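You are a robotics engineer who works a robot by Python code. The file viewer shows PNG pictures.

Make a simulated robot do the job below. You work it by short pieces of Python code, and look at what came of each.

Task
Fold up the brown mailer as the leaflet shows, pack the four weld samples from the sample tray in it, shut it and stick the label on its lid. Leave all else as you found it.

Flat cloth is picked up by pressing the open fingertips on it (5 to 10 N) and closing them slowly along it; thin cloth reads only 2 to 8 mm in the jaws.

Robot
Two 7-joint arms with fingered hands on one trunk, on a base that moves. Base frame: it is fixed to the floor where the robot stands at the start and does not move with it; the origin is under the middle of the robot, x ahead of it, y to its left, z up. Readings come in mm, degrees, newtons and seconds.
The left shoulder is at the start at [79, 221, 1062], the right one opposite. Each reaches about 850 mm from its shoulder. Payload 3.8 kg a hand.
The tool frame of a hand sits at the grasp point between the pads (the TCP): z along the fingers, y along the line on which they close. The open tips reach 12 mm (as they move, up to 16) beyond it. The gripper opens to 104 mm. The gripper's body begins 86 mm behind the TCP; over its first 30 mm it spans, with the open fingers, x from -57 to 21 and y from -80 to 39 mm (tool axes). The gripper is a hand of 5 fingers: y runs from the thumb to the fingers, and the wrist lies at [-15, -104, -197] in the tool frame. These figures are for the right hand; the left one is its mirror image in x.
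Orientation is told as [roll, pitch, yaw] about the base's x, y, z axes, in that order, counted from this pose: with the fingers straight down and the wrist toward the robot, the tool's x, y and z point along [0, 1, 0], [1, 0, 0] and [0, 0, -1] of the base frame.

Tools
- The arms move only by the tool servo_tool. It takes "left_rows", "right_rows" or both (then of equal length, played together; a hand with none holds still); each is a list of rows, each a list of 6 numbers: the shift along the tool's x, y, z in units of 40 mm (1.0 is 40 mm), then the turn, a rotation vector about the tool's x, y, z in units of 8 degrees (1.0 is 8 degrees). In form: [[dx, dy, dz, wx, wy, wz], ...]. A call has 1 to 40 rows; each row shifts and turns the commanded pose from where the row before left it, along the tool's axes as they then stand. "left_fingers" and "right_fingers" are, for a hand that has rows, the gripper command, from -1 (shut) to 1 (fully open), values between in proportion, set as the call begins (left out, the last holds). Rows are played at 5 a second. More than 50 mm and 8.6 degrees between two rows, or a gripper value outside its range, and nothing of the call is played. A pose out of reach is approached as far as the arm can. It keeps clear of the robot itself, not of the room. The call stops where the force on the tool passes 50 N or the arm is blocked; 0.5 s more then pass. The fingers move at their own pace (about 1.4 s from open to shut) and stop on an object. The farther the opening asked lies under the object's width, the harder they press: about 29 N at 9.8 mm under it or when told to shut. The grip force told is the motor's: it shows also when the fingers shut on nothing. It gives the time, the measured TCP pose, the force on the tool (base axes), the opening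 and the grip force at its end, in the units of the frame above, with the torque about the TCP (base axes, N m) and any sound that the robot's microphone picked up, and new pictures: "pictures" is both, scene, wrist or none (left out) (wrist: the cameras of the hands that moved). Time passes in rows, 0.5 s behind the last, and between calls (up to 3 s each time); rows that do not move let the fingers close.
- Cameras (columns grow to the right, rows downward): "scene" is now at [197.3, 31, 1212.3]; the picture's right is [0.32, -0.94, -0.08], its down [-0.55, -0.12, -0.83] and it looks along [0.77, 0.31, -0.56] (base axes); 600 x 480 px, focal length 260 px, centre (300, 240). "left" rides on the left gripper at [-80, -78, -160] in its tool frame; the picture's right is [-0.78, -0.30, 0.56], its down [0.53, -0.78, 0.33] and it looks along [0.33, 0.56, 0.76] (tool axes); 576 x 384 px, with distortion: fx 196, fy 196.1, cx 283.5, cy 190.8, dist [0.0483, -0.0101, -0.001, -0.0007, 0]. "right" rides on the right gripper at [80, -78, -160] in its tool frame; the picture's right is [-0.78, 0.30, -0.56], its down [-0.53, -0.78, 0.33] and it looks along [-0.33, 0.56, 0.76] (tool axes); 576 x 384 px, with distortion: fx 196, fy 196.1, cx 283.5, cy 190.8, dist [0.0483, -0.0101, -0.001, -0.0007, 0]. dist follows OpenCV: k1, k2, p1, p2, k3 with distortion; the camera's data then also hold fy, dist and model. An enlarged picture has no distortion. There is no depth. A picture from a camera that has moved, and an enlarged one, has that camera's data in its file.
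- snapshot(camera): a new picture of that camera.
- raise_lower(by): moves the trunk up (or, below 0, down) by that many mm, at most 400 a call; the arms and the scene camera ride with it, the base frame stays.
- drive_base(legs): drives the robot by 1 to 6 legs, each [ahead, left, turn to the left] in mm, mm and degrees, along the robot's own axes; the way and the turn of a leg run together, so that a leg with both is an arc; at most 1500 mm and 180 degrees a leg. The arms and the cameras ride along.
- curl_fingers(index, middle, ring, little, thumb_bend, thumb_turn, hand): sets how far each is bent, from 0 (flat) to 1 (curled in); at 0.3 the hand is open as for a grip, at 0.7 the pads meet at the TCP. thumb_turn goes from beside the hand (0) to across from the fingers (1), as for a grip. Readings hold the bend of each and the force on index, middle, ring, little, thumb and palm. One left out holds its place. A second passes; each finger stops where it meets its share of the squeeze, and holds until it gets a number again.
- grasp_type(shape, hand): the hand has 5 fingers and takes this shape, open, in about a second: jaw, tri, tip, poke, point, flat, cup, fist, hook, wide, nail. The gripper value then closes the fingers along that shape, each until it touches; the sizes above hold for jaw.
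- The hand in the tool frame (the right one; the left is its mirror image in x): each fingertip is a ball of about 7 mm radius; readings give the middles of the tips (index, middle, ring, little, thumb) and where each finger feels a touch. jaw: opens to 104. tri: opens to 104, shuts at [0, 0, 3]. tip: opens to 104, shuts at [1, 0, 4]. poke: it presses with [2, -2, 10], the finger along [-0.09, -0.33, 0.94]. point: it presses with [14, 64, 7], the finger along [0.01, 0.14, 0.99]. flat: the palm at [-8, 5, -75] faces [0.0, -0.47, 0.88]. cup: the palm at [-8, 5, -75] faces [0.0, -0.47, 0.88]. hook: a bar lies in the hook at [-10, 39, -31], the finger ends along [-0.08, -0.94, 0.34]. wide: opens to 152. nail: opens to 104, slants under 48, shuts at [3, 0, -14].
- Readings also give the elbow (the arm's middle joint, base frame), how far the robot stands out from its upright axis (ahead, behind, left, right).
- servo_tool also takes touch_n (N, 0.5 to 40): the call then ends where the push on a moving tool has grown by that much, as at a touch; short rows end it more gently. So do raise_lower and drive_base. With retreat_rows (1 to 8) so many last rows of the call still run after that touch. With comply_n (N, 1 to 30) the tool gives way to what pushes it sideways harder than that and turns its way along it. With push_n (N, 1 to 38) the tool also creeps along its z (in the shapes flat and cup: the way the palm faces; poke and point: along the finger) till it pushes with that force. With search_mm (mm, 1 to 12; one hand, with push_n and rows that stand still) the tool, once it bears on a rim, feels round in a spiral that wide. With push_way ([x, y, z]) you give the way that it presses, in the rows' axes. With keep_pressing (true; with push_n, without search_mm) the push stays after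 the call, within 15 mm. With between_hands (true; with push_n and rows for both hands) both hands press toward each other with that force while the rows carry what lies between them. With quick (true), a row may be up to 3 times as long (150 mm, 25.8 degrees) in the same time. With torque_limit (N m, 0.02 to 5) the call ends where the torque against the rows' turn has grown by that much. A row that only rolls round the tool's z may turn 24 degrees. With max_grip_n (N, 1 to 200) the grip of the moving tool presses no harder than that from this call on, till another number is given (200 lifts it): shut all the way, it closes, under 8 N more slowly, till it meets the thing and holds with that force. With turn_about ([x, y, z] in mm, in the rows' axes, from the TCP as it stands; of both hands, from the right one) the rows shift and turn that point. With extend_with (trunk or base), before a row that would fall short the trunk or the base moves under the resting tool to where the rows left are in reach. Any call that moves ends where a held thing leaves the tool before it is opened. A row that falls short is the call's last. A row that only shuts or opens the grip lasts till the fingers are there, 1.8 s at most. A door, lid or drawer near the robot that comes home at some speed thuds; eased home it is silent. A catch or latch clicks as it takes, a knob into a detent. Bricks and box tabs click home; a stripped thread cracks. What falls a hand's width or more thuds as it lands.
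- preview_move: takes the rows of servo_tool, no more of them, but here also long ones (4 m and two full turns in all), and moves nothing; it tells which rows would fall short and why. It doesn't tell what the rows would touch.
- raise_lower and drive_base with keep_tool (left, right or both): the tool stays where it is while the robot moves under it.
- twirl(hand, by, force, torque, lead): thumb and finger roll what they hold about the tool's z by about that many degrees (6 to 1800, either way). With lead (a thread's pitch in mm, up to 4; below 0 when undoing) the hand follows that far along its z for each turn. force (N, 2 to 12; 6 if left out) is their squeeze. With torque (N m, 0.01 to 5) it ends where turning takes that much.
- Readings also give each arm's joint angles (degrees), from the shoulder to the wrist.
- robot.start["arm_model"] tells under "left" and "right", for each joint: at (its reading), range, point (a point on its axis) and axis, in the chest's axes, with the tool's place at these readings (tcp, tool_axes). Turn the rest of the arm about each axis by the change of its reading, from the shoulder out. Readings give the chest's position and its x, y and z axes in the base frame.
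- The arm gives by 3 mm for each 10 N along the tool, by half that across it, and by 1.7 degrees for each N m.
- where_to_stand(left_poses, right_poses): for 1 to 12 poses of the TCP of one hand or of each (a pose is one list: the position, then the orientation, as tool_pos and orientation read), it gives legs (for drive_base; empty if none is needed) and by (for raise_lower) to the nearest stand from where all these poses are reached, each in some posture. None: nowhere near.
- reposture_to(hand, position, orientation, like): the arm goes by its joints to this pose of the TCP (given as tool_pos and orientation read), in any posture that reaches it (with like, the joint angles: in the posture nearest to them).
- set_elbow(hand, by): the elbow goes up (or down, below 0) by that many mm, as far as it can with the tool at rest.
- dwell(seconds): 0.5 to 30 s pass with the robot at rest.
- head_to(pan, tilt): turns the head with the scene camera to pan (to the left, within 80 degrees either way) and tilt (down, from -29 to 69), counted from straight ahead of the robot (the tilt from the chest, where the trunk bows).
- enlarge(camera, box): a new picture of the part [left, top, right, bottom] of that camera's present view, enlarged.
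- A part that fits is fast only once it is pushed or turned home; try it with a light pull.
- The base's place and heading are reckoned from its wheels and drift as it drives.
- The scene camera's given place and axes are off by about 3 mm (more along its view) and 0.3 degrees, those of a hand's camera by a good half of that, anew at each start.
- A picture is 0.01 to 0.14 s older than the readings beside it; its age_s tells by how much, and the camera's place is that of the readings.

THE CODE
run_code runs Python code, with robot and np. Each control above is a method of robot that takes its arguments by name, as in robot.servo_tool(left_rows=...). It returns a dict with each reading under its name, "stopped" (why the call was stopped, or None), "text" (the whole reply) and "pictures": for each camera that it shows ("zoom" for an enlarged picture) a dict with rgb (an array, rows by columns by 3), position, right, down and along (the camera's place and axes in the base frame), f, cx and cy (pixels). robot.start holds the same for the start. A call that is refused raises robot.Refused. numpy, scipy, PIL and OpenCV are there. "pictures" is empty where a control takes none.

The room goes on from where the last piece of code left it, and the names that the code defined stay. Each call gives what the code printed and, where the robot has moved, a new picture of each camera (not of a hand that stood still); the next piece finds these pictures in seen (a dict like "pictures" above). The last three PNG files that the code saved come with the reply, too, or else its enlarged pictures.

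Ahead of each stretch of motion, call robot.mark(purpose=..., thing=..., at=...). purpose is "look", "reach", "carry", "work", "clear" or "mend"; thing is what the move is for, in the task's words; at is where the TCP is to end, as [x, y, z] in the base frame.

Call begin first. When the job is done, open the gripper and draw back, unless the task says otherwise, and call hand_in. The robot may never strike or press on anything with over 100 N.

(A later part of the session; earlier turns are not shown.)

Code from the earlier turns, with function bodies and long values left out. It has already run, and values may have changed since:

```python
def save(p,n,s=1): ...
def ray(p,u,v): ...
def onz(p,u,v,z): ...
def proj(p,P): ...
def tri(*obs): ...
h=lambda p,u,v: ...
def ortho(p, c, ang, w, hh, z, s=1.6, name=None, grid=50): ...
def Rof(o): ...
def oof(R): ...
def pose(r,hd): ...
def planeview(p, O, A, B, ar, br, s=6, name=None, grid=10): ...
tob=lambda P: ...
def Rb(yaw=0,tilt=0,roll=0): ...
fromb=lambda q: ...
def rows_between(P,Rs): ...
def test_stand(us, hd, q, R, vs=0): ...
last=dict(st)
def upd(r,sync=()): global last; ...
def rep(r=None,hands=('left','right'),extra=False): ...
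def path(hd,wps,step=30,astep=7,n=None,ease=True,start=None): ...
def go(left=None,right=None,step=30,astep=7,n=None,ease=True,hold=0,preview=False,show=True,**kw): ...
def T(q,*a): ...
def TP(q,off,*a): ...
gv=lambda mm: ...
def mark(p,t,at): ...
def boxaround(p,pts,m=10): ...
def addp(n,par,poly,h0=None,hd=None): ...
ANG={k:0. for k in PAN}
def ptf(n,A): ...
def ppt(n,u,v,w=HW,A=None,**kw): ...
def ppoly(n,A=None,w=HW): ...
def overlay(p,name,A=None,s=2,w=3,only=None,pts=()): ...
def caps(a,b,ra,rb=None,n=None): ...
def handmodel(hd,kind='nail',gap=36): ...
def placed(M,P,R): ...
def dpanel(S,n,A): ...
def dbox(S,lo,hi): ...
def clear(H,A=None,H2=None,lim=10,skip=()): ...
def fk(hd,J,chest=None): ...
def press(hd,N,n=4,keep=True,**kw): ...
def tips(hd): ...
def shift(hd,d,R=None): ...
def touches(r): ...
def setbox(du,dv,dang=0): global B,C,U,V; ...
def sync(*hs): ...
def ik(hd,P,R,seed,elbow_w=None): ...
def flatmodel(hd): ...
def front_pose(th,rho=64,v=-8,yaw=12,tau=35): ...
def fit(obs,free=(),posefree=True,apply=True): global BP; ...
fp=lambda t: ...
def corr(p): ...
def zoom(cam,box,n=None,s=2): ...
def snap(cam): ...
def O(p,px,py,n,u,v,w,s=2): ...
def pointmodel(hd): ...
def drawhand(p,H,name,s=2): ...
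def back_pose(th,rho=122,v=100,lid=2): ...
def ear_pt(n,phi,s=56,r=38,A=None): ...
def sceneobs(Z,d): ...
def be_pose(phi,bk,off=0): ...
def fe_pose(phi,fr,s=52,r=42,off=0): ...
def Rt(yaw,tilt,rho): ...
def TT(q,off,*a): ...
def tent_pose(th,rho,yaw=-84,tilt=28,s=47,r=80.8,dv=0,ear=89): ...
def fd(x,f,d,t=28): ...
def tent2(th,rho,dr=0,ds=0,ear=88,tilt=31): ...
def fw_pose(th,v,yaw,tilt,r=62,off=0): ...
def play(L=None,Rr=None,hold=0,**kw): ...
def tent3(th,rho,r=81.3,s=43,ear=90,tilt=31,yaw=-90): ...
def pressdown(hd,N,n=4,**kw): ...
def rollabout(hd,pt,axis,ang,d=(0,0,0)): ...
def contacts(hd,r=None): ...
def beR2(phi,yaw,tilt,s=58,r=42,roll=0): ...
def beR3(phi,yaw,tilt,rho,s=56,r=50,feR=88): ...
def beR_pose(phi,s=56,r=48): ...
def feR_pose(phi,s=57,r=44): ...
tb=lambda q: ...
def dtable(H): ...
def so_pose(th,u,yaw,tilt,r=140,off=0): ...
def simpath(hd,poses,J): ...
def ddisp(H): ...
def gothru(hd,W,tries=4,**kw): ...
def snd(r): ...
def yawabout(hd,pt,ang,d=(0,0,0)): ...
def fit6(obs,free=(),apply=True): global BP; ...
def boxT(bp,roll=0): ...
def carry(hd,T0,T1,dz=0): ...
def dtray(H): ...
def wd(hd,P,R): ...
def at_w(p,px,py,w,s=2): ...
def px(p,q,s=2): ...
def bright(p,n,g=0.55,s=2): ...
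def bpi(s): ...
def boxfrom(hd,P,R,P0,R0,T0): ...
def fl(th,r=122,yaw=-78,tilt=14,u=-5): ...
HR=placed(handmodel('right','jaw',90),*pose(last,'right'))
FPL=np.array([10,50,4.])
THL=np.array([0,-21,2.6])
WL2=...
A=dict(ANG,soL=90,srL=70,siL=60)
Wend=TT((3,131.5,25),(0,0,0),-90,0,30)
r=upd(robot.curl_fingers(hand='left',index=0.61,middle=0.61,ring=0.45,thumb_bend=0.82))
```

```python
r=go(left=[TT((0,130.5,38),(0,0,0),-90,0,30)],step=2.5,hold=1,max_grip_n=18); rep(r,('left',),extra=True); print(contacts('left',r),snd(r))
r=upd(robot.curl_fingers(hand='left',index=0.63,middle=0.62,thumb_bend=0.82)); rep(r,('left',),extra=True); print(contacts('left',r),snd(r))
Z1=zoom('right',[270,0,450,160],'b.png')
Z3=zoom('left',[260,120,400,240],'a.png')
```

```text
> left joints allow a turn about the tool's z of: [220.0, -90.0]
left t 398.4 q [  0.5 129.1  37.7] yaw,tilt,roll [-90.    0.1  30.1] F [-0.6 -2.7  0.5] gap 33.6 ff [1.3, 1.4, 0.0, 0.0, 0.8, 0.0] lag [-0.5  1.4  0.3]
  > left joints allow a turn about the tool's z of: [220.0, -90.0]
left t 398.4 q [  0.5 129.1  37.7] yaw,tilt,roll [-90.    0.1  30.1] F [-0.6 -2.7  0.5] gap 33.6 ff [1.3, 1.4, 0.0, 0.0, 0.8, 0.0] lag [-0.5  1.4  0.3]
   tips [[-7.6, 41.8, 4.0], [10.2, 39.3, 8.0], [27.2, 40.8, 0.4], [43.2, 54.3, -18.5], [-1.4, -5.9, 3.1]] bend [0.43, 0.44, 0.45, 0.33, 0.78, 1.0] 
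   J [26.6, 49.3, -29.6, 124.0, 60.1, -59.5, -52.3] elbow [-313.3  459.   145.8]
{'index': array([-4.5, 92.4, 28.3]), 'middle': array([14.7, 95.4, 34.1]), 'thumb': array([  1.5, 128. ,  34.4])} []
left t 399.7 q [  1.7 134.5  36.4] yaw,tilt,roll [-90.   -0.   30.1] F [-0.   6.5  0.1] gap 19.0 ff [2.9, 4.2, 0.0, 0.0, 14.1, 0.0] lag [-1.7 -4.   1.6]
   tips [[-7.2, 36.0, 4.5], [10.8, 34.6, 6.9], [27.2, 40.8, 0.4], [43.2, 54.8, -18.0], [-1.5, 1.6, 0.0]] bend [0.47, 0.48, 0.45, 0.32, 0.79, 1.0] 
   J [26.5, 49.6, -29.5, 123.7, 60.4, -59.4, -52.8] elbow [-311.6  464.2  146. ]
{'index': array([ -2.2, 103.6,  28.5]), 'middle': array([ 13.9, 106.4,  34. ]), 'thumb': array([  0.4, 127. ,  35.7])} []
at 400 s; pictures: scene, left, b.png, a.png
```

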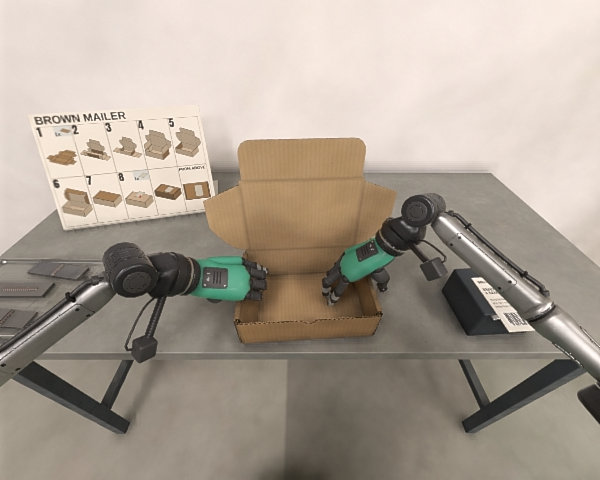

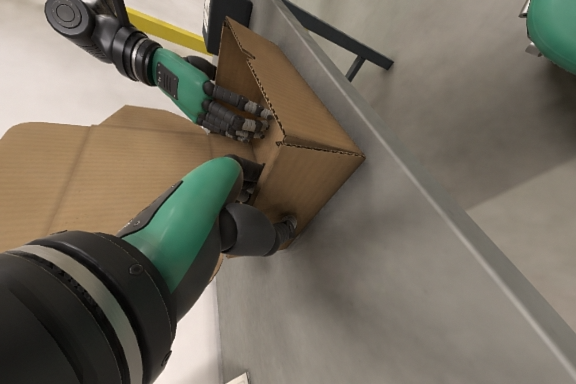

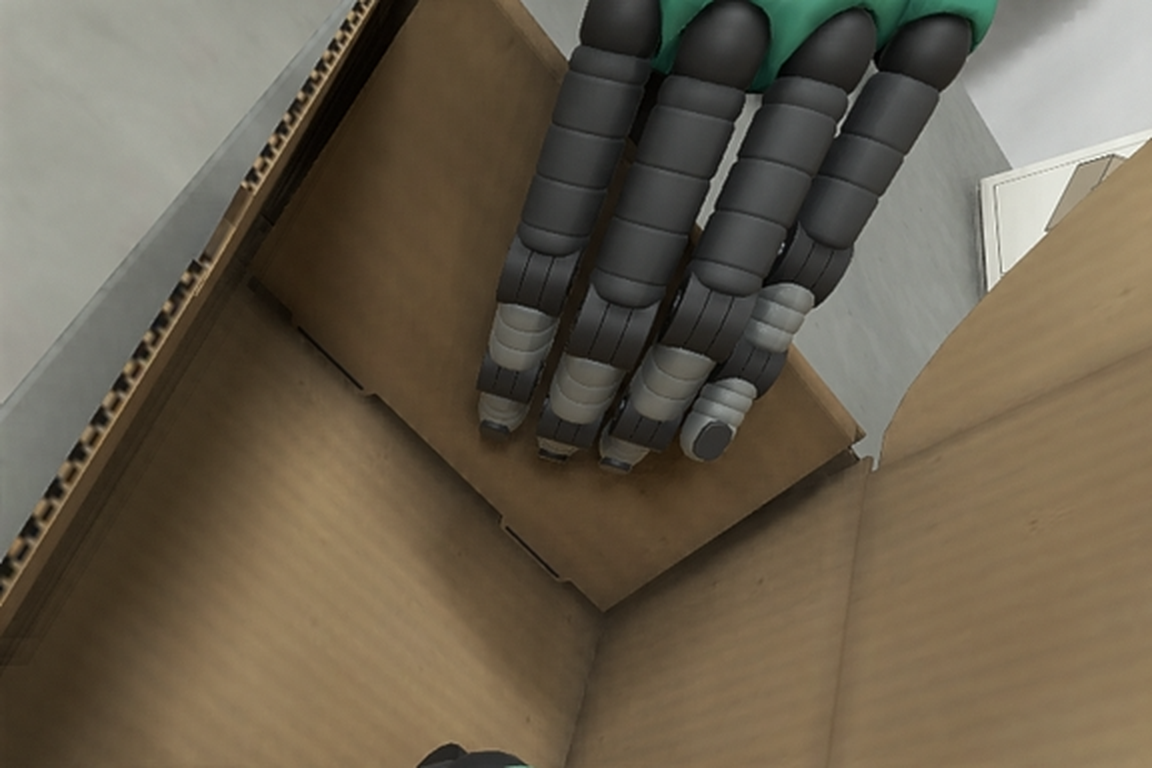

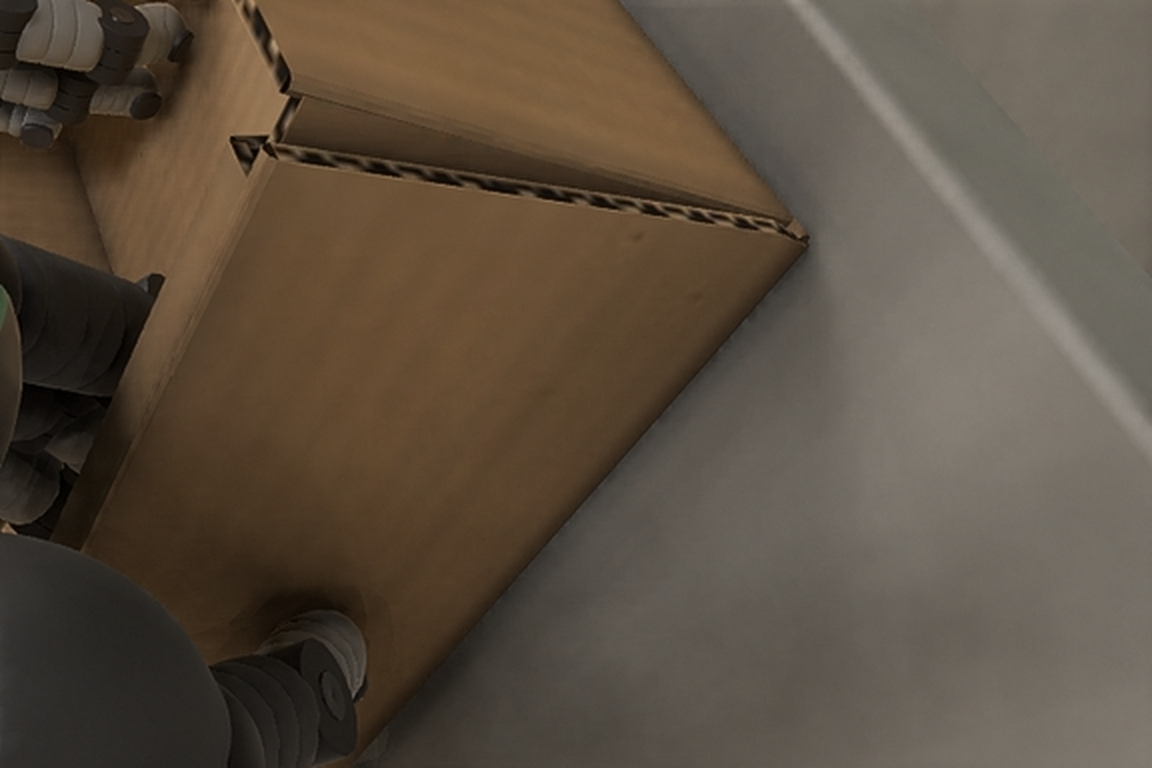

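```python
r=upd(robot.curl_fingers(hand='left',index=0.68,middle=0.66,thumb_bend=0.82)); rep(r,('left',),extra=True); print(contacts('left',r),snd(r))
Z1=zoom('right',[290,30,420,150],'b.png')
Z3=zoom('left',[250,110,380,220],'a.png')
```

```text
left t 401.0 q [  1.5 133.6  37.2] yaw,tilt,roll [-90.    0.1  30.1] F [0.1 5.1 0.2] gap 18.9 ff [4.7, 5.1, 0.1, 0.1, 14.5, 0.1] lag [-1.5 -3.1  0.8]
   tips [[-7.0, 35.4, 4.4], [10.4, 31.6, 6.2], [27.2, 40.8, 0.4], [42.5, 56.0, -17.9], [-3.3, 1.3, 0.2]] bend [0.49, 0.49, 0.45, 0.32, 0.78, 1.0] 
   J [26.5, 49.5, -29.5, 123.7, 60.4, -59.5, -52.7] elbow [-316.3  464.2  145.3]
{'index': array([ -2.3, 103.4,  27.7]), 'middle': array([ 14.2, 106. ,  35.6]), 'thumb': array([ -0.1, 127.7,  36.3])} []
at 401 s; pictures: scene, b.png, a.png
```

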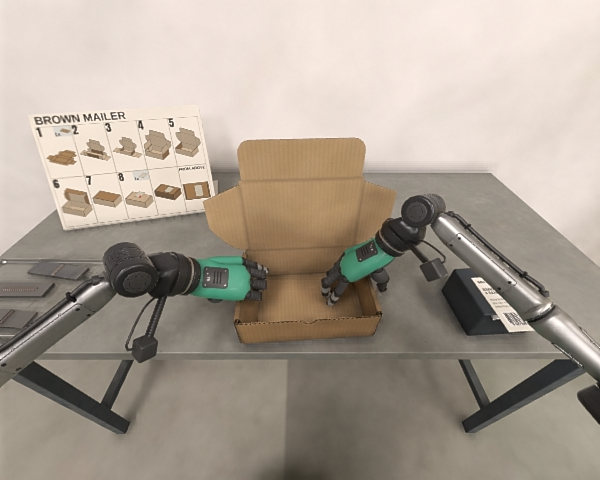

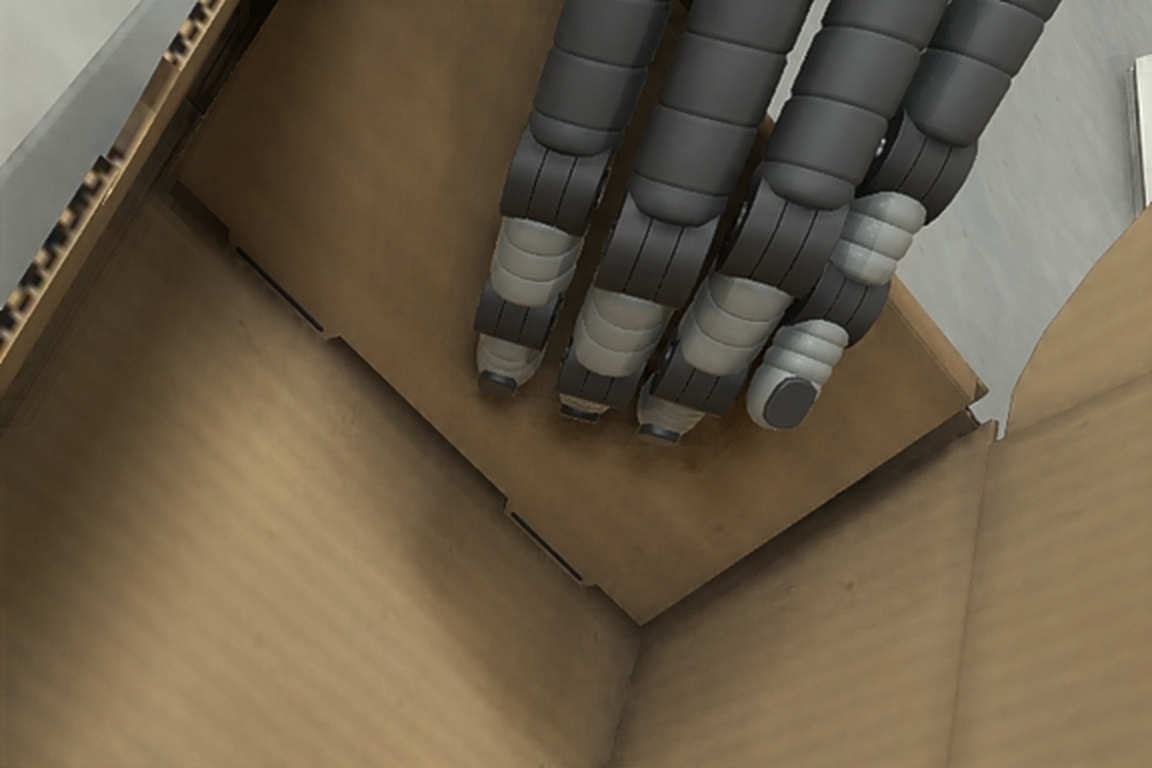

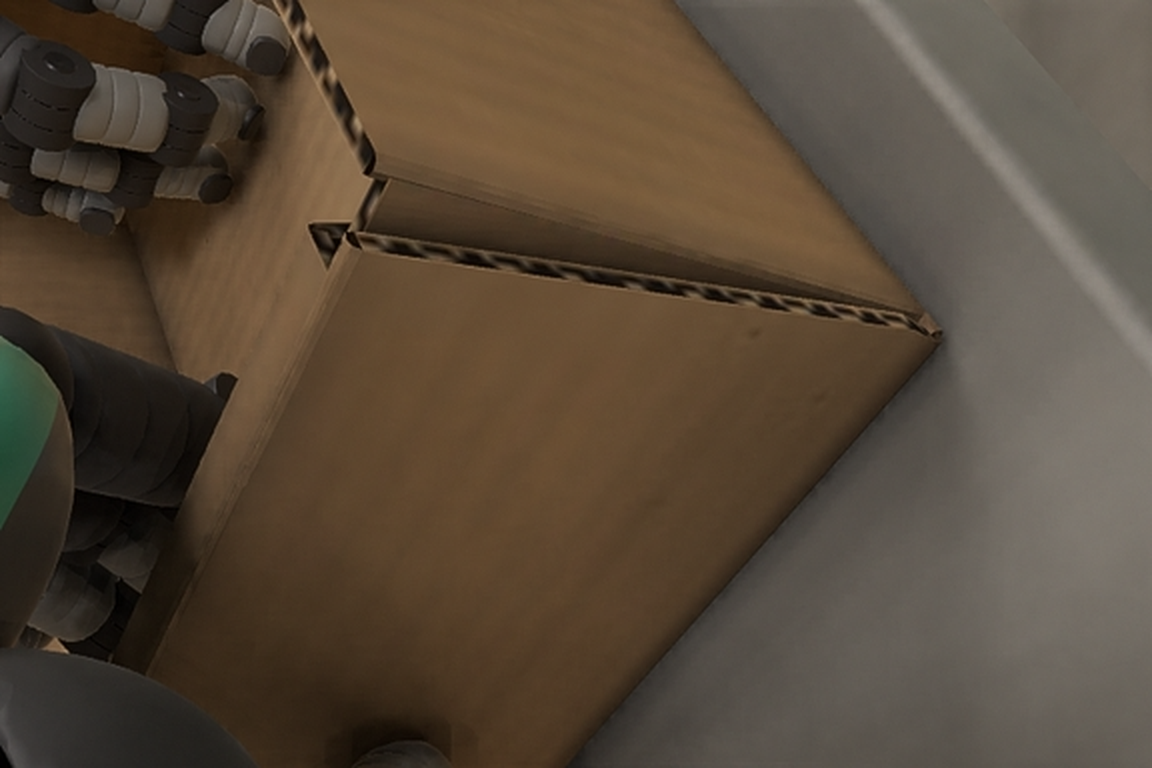

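```python
r=go(left=[rollabout('left',(0,130,36),(1,0,0),-4,(0,2,1))],astep=1.5,max_grip_n=32); print(contacts('left',r),snd(r))
r=upd(robot.curl_fingers(hand='left',index=0.72,middle=0.68,thumb_bend=0.82)); rep(r,('left',),extra=True); print(contacts('left',r),snd(r))
Z1=zoom('right',[290,30,420,150],'b.png')
Z3=zoom('left',[250,110,380,220],'a.png')
```

```text
> left joints allow a turn about the tool's z of: [220.0, -80.0]
left t 402.2 q [  1.3 135.1  36.8] yaw,tilt,roll [-90.3   3.7  29.8] F [-0.   3.2 -0.1] gap 16.8 ff [3.7, 5.4, 0.0, 0.1, 13.1, 0.0] lag [-1.3 -2.5  2.2]
{'index': array([ -3.5, 103.5,  30.3]), 'middle': array([ 14.1, 106.9,  38.2]), 'thumb': array([ -1.5, 126.1,  35.8])} []
left t 403.4 q [  0.8 134.1  37.6] yaw,tilt,roll [-90.3   4.   29.9] F [ 0.1  3.4 -0.1] gap 15.0 ff [5.5, 7.0, 0.0, 0.0, 15.3, 0.1] lag [-0.8 -1.5  1.4]
   tips [[-7.5, 32.8, 4.3], [10.8, 30.5, 6.8], [27.2, 40.8, 0.4], [41.9, 56.0, -19.7], [-3.8, 3.4, -0.3]] bend [0.5, 0.51, 0.45, 0.31, 0.75, 1.0] 
   J [23.8, 50.7, -27.2, 123.3, 65.0, -55.5, -55.3] elbow [-322.9  469.3  145.2]
{'index': array([ -3.2, 105.7,  30.3]), 'middle': array([ 14. , 108.3,  38.7]), 'thumb': array([ -2.6, 125.9,  38.1])} []
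at 403 s; pictures: scene, left, b.png, a.png
```

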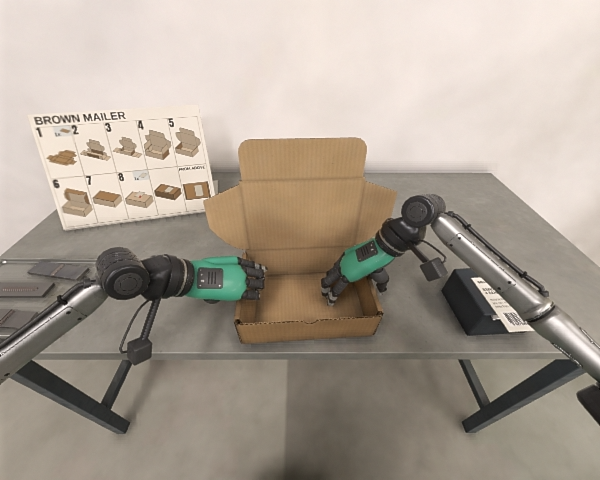

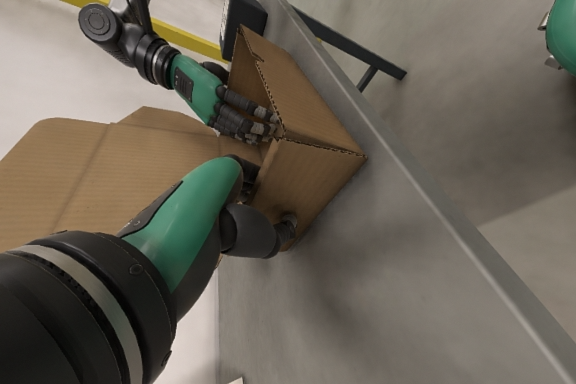

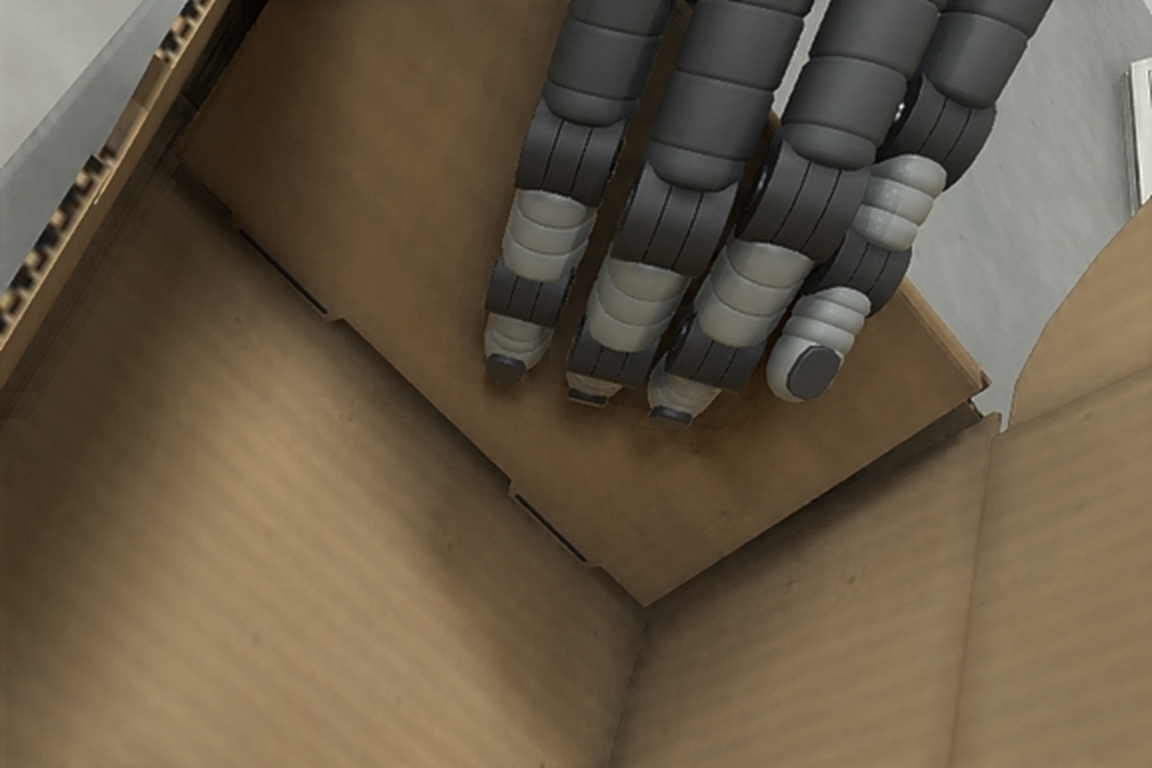

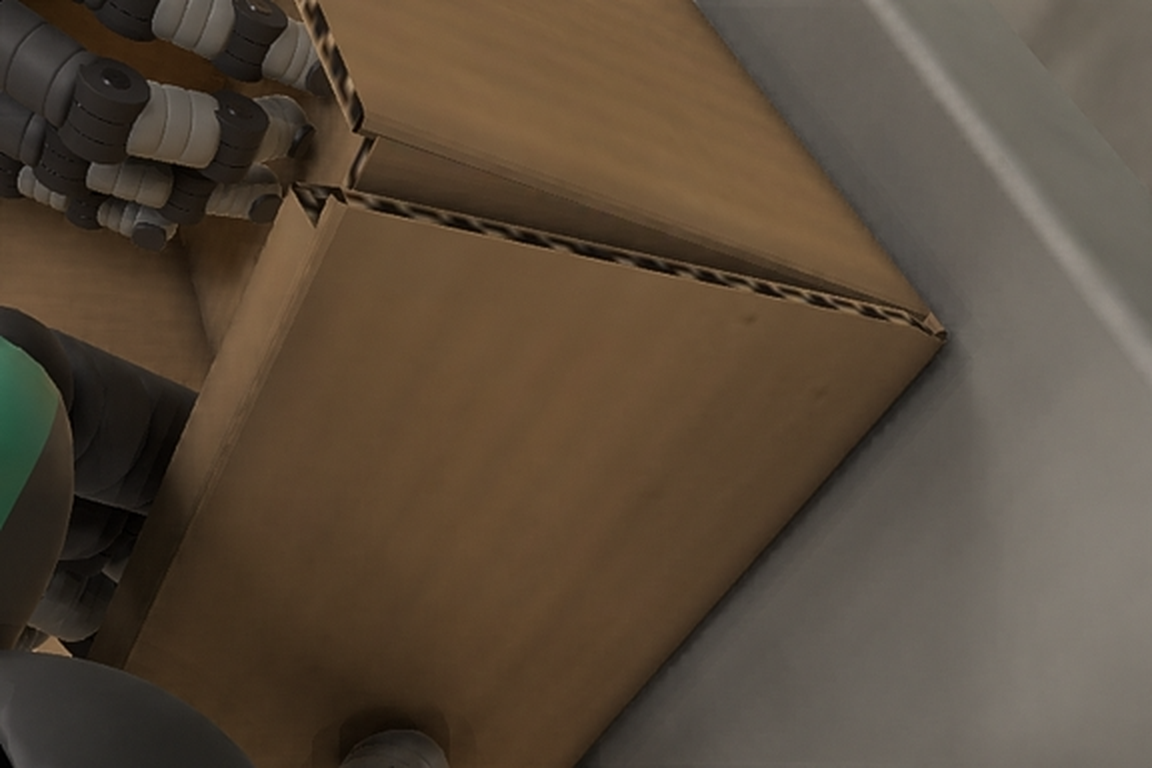

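```python
for k in range(2):
    r=upd(robot.curl_fingers(hand='left',index=0.78,middle=0.72,ring=0.56,thumb_bend=0.83)); rep(r,('left',)); c=contacts('left',r); print(c,snd(r),last['left_bend'])
    if snd(r) or last['left_finger_gap']<9: break
Z1=zoom('right',[290,30,420,150],'b.png')
Z3=zoom('left',[250,110,380,220],'a.png')
```

```text
left t 404.8 q [ -0.9 132.8  39.9] yaw,tilt,roll [-90.3   4.   29.9] F [ 0.5  1.6 -0.2] gap 12.6 ff [5.1, 5.7, 1.2, 0.0, 14.0, 0.0] lag [ 0.9 -0.2 -0.9]
{'index': array([ -4.8, 109. ,  33.2]), 'middle': array([ 12. , 111.4,  40.7]), 'ring': array([ 22.8, 112.5,  53.8]), 'thumb': array([ -3.2, 125.9,  39.2])} [] [0.53, 0.53, 0.55, 0.31, 0.75, 1.0]
left t 405.8 q [ -0.9 132.6  40. ] yaw,tilt,roll [-90.2   4.   29.9] F [ 0.   1.6 -0.2] gap 9.7 ff [5.1, 6.7, 0.0, 0.0, 13.7, 0.0] lag [ 0.9  0.  -1. ]
{'index': array([ -3.8, 112. ,  32.9]), 'middle': array([ 12.5, 113.1,  40.9]), 'thumb': array([ -3.2, 126.2,  38.7])} [] [0.55, 0.55, 0.55, 0.31, 0.74, 1.0]
at 406 s; pictures: scene, left, b.png, a.png
```

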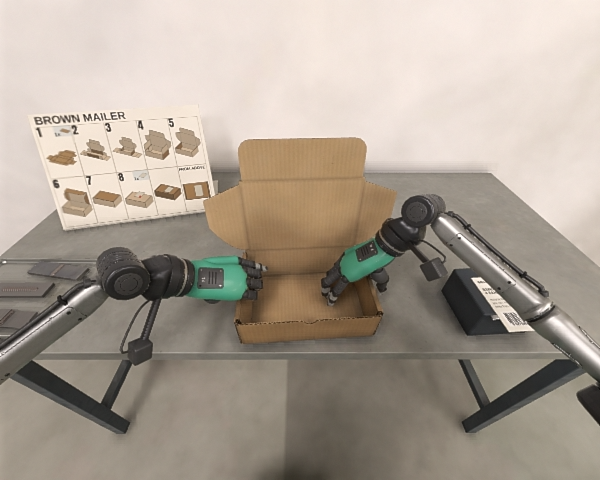

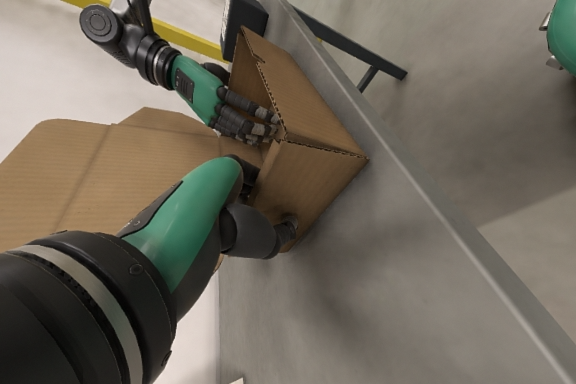

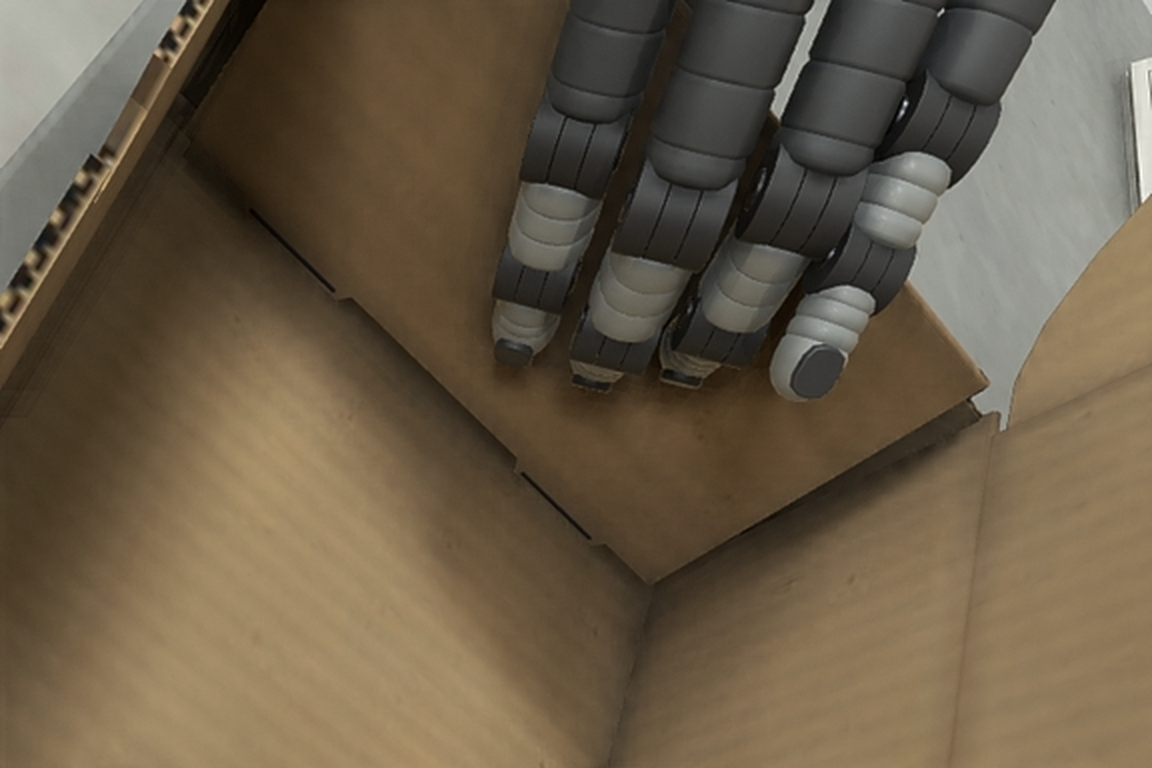

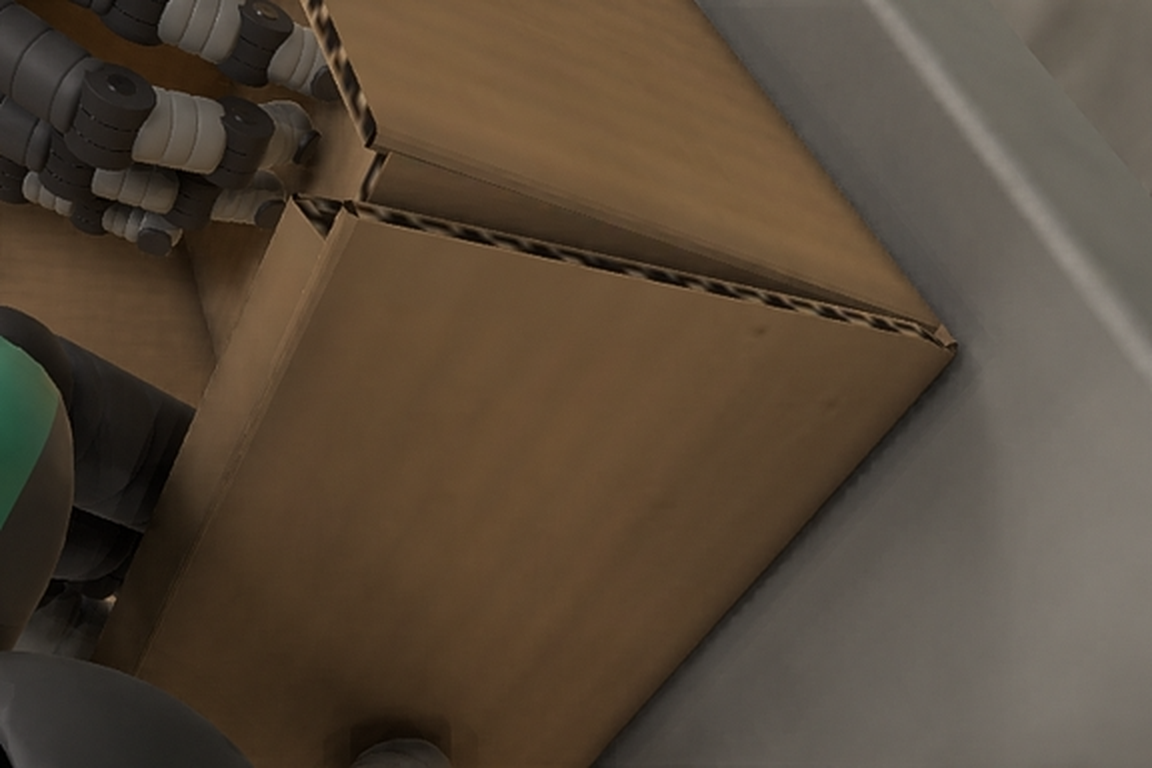

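```python
for k in range(2):
    r=upd(robot.curl_fingers(hand='left',index=0.66,middle=0.64,thumb_bend=0.83)); rep(r,('left',)); c=contacts('left',r); print(c,snd(r),last['left_bend'])
    if snd(r) or last['left_finger_gap']<6.8: break
Z1=zoom('right',[290,30,420,150],'b.png')
Z3=zoom('left',[250,110,380,220],'a.png')
```

```text
left t 406.7 q [ -0.9 132.9  40.2] yaw,tilt,roll [-90.1   3.9  29.8] F [ 0.8  1.9 -0.3] gap 5.3 ff [5.2, 5.8, 0.0, 0.0, 13.1, 0.0] lag [ 0.9 -0.3 -1.2]
{'index': array([ -2.9, 116.5,  33.3]), 'middle': array([ 10.4, 116.8,  42.5]), 'thumb': array([ -4.2, 125.8,  40.3])} [] [0.57, 0.58, 0.56, 0.31, 0.75, 1.0]
at 407 s; pictures: scene, left, b.png, a.png
```

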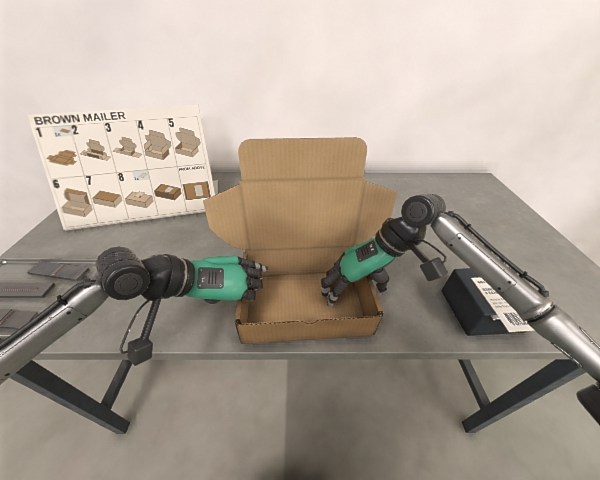

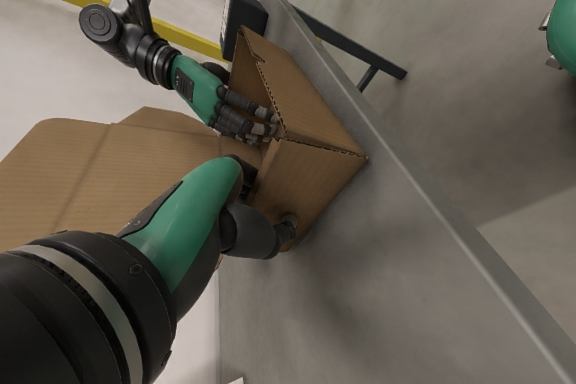

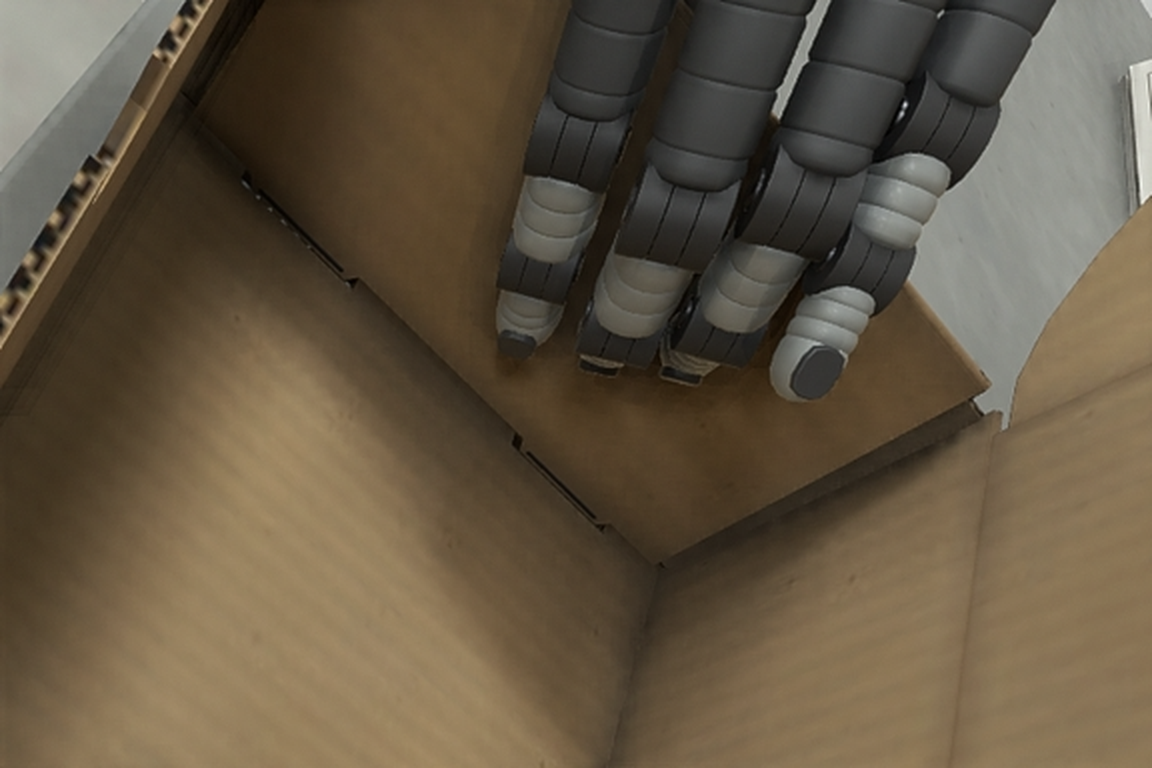

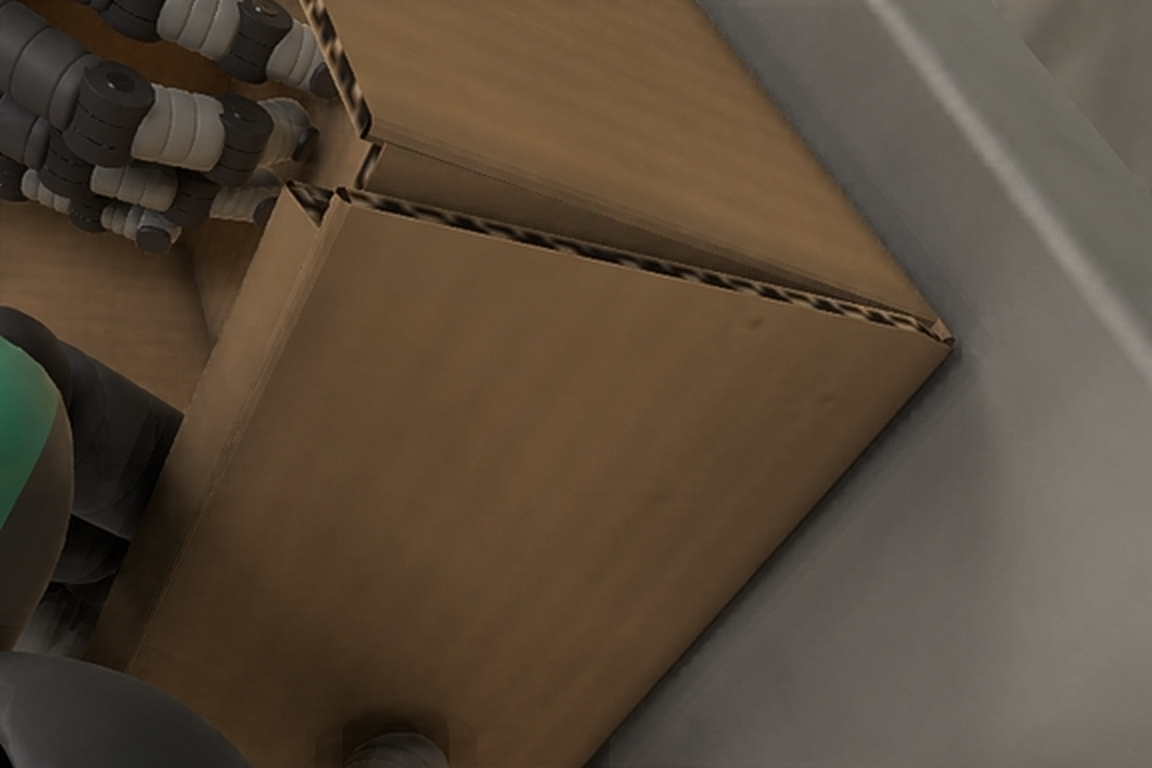

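```python
mark('work','left side wall ridge of the mailer',TT((0,131.5,25),(0,0,0),-90,0,30)[0])
r=go(left=[TT((1,132,27),(0,0,0),-90,0,31)],step=3,astep=1.5); print(snd(r),contacts('left',r),last['left_bend'],tips('left'))
Z1=zoom('right',[290,30,420,150],'b.png')
Z3=zoom('left',[250,110,380,220],'a.png')
```

```text
> left joints allow a turn about the tool's z of: [220.0, -80.0]
left t 408.4 q [  0.6 132.6  34.9] yaw,tilt,roll [-90.3   0.5  31.3] F [-4.1  8.4 10.7] gap 5.3 ff [5.4, 5.8, 0.1, 0.0, 20.3, 0.0] lag [ 0.4 -0.6 -7.9]
[] {'index': array([ -2.4, 117. ,  27.5]), 'middle': array([ 13.4, 116.5,  37.1]), 'thumb': array([ -1.4, 126.6,  35. ])} [0.58, 0.59, 0.56, 0.31, 0.75, 1.0] [[ -2.1 111.6  27.6]
 [ 13.  112.7  37.3]
 [ 24.1 107.1  48.8]
 [ 25.8  76.8  74. ]
 [ -1.8 130.   34.4]]
at 408 s; pictures: scene, left, b.png, a.png
```

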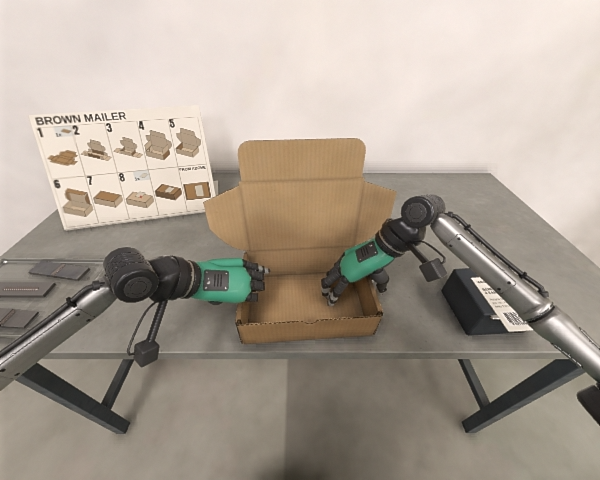

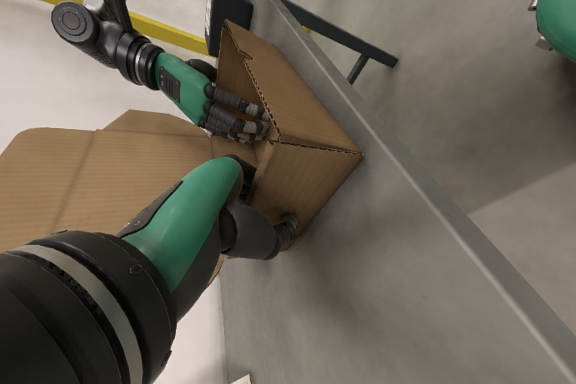

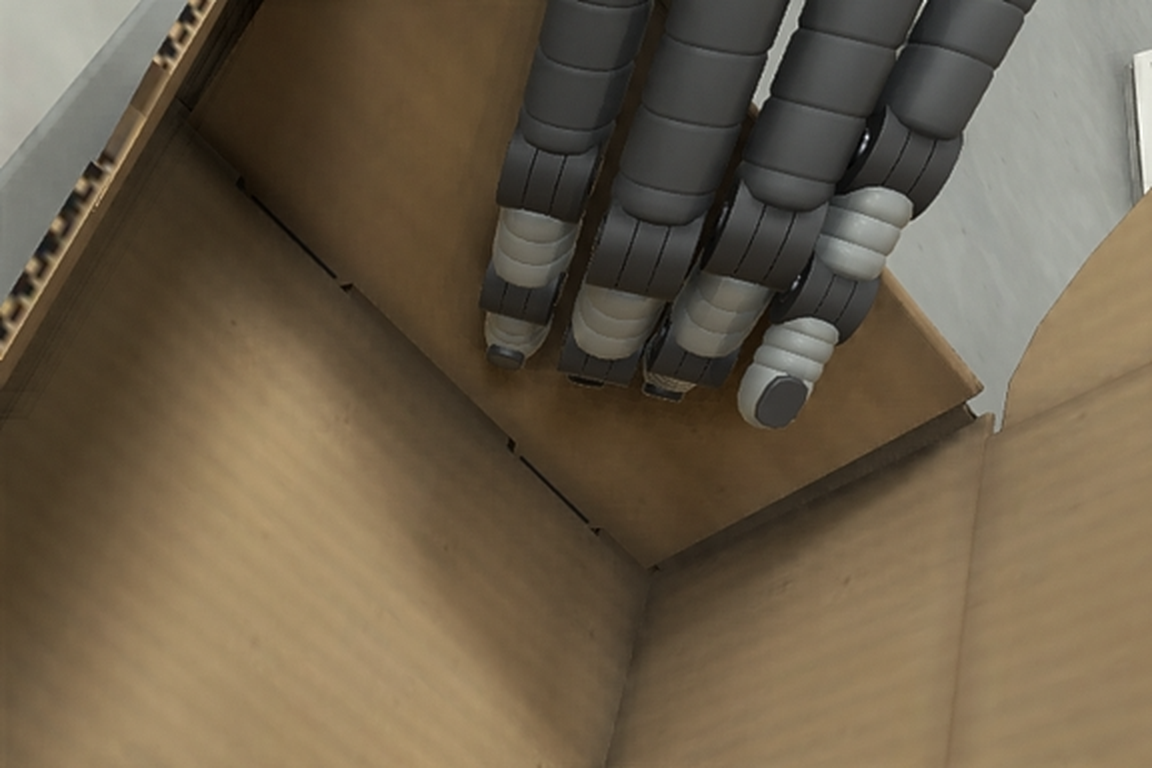

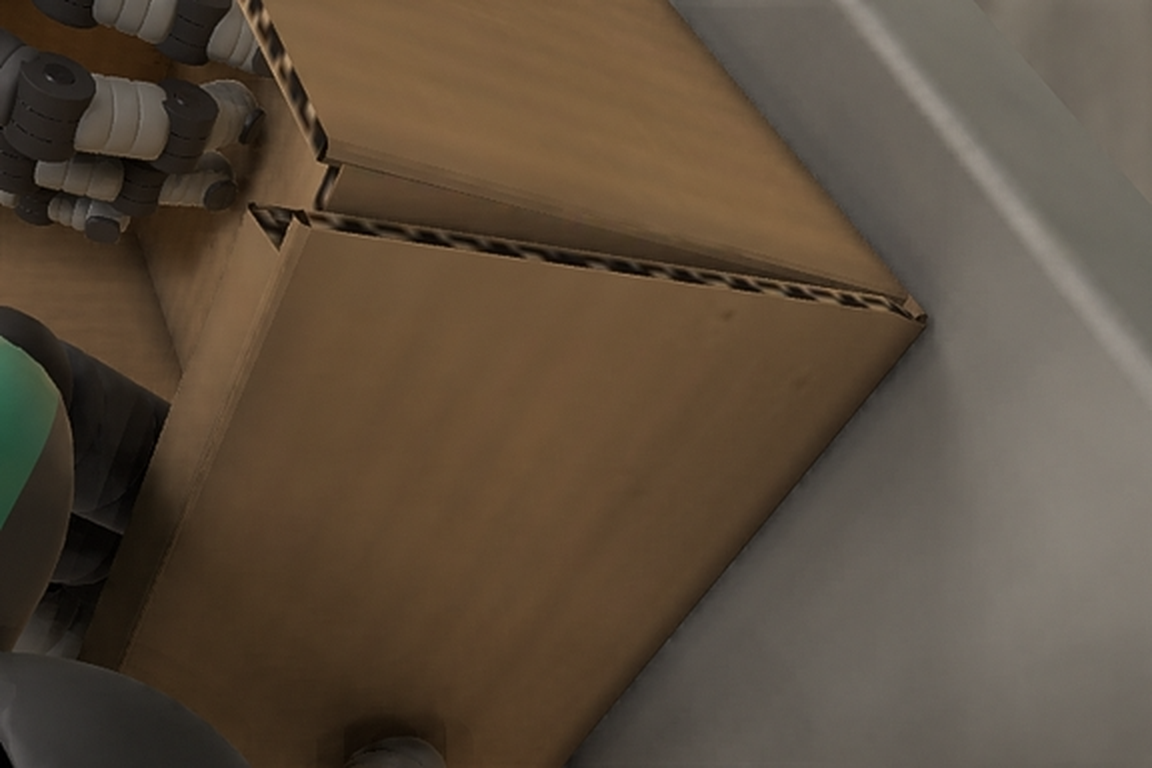

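```python
r=pressdown('left',36,n=12,keep=False); print(snd(r),contacts('left',r),last['left_bend'],tips('left')); rep(r,('right',))
Z1=zoom('right',[290,30,420,150],'b.png')
Z3=zoom('left',[250,110,380,220],'a.png')
```

```text
> left joints allow a turn about the tool's z of: [220.0, -80.0]
  > heard: click, click
left t 411.3 q [ -0.1 130.7  21.6] yaw,tilt,roll [-90.1   1.4  31.3] F [-3.7 11.7 35.3] gap 6.0 ff [4.3, 6.4, 0.1, 0.0, 23.4, 16.2] lag [0. 0. 0.]
['heard: click, click'] {'index': array([ -3.2, 115.5,  14. ]), 'middle': array([ 12.4, 116. ,  24.1]), 'thumb': array([ -0.1, 125.7,  22.7])} [0.59, 0.61, 0.56, 0.31, 0.75, 1.0] [[ -2.5 110.8  15.4]
 [ 12.2 112.6  24.6]
 [ 23.5 105.6  35.9]
 [ 25.4  75.7  61.6]
 [ -0.8 129.4  23.1]]
  > left joints allow a turn about the tool's z of: [220.0, -80.0]
  > heard: click, click
right t 411.3 q [  -5.8 -117.8   18.9] yaw,tilt,roll [88.  -9.7 -0.9] F [ 1.7 -1.4 15.5] gap 94.0 ff [1.6, 13.5, 0.0, 0.0, 0.0, 0.1] lag [ 1.  -0.8  5.2]
at 411 s; pictures: scene, right, left, b.png, a.png
```

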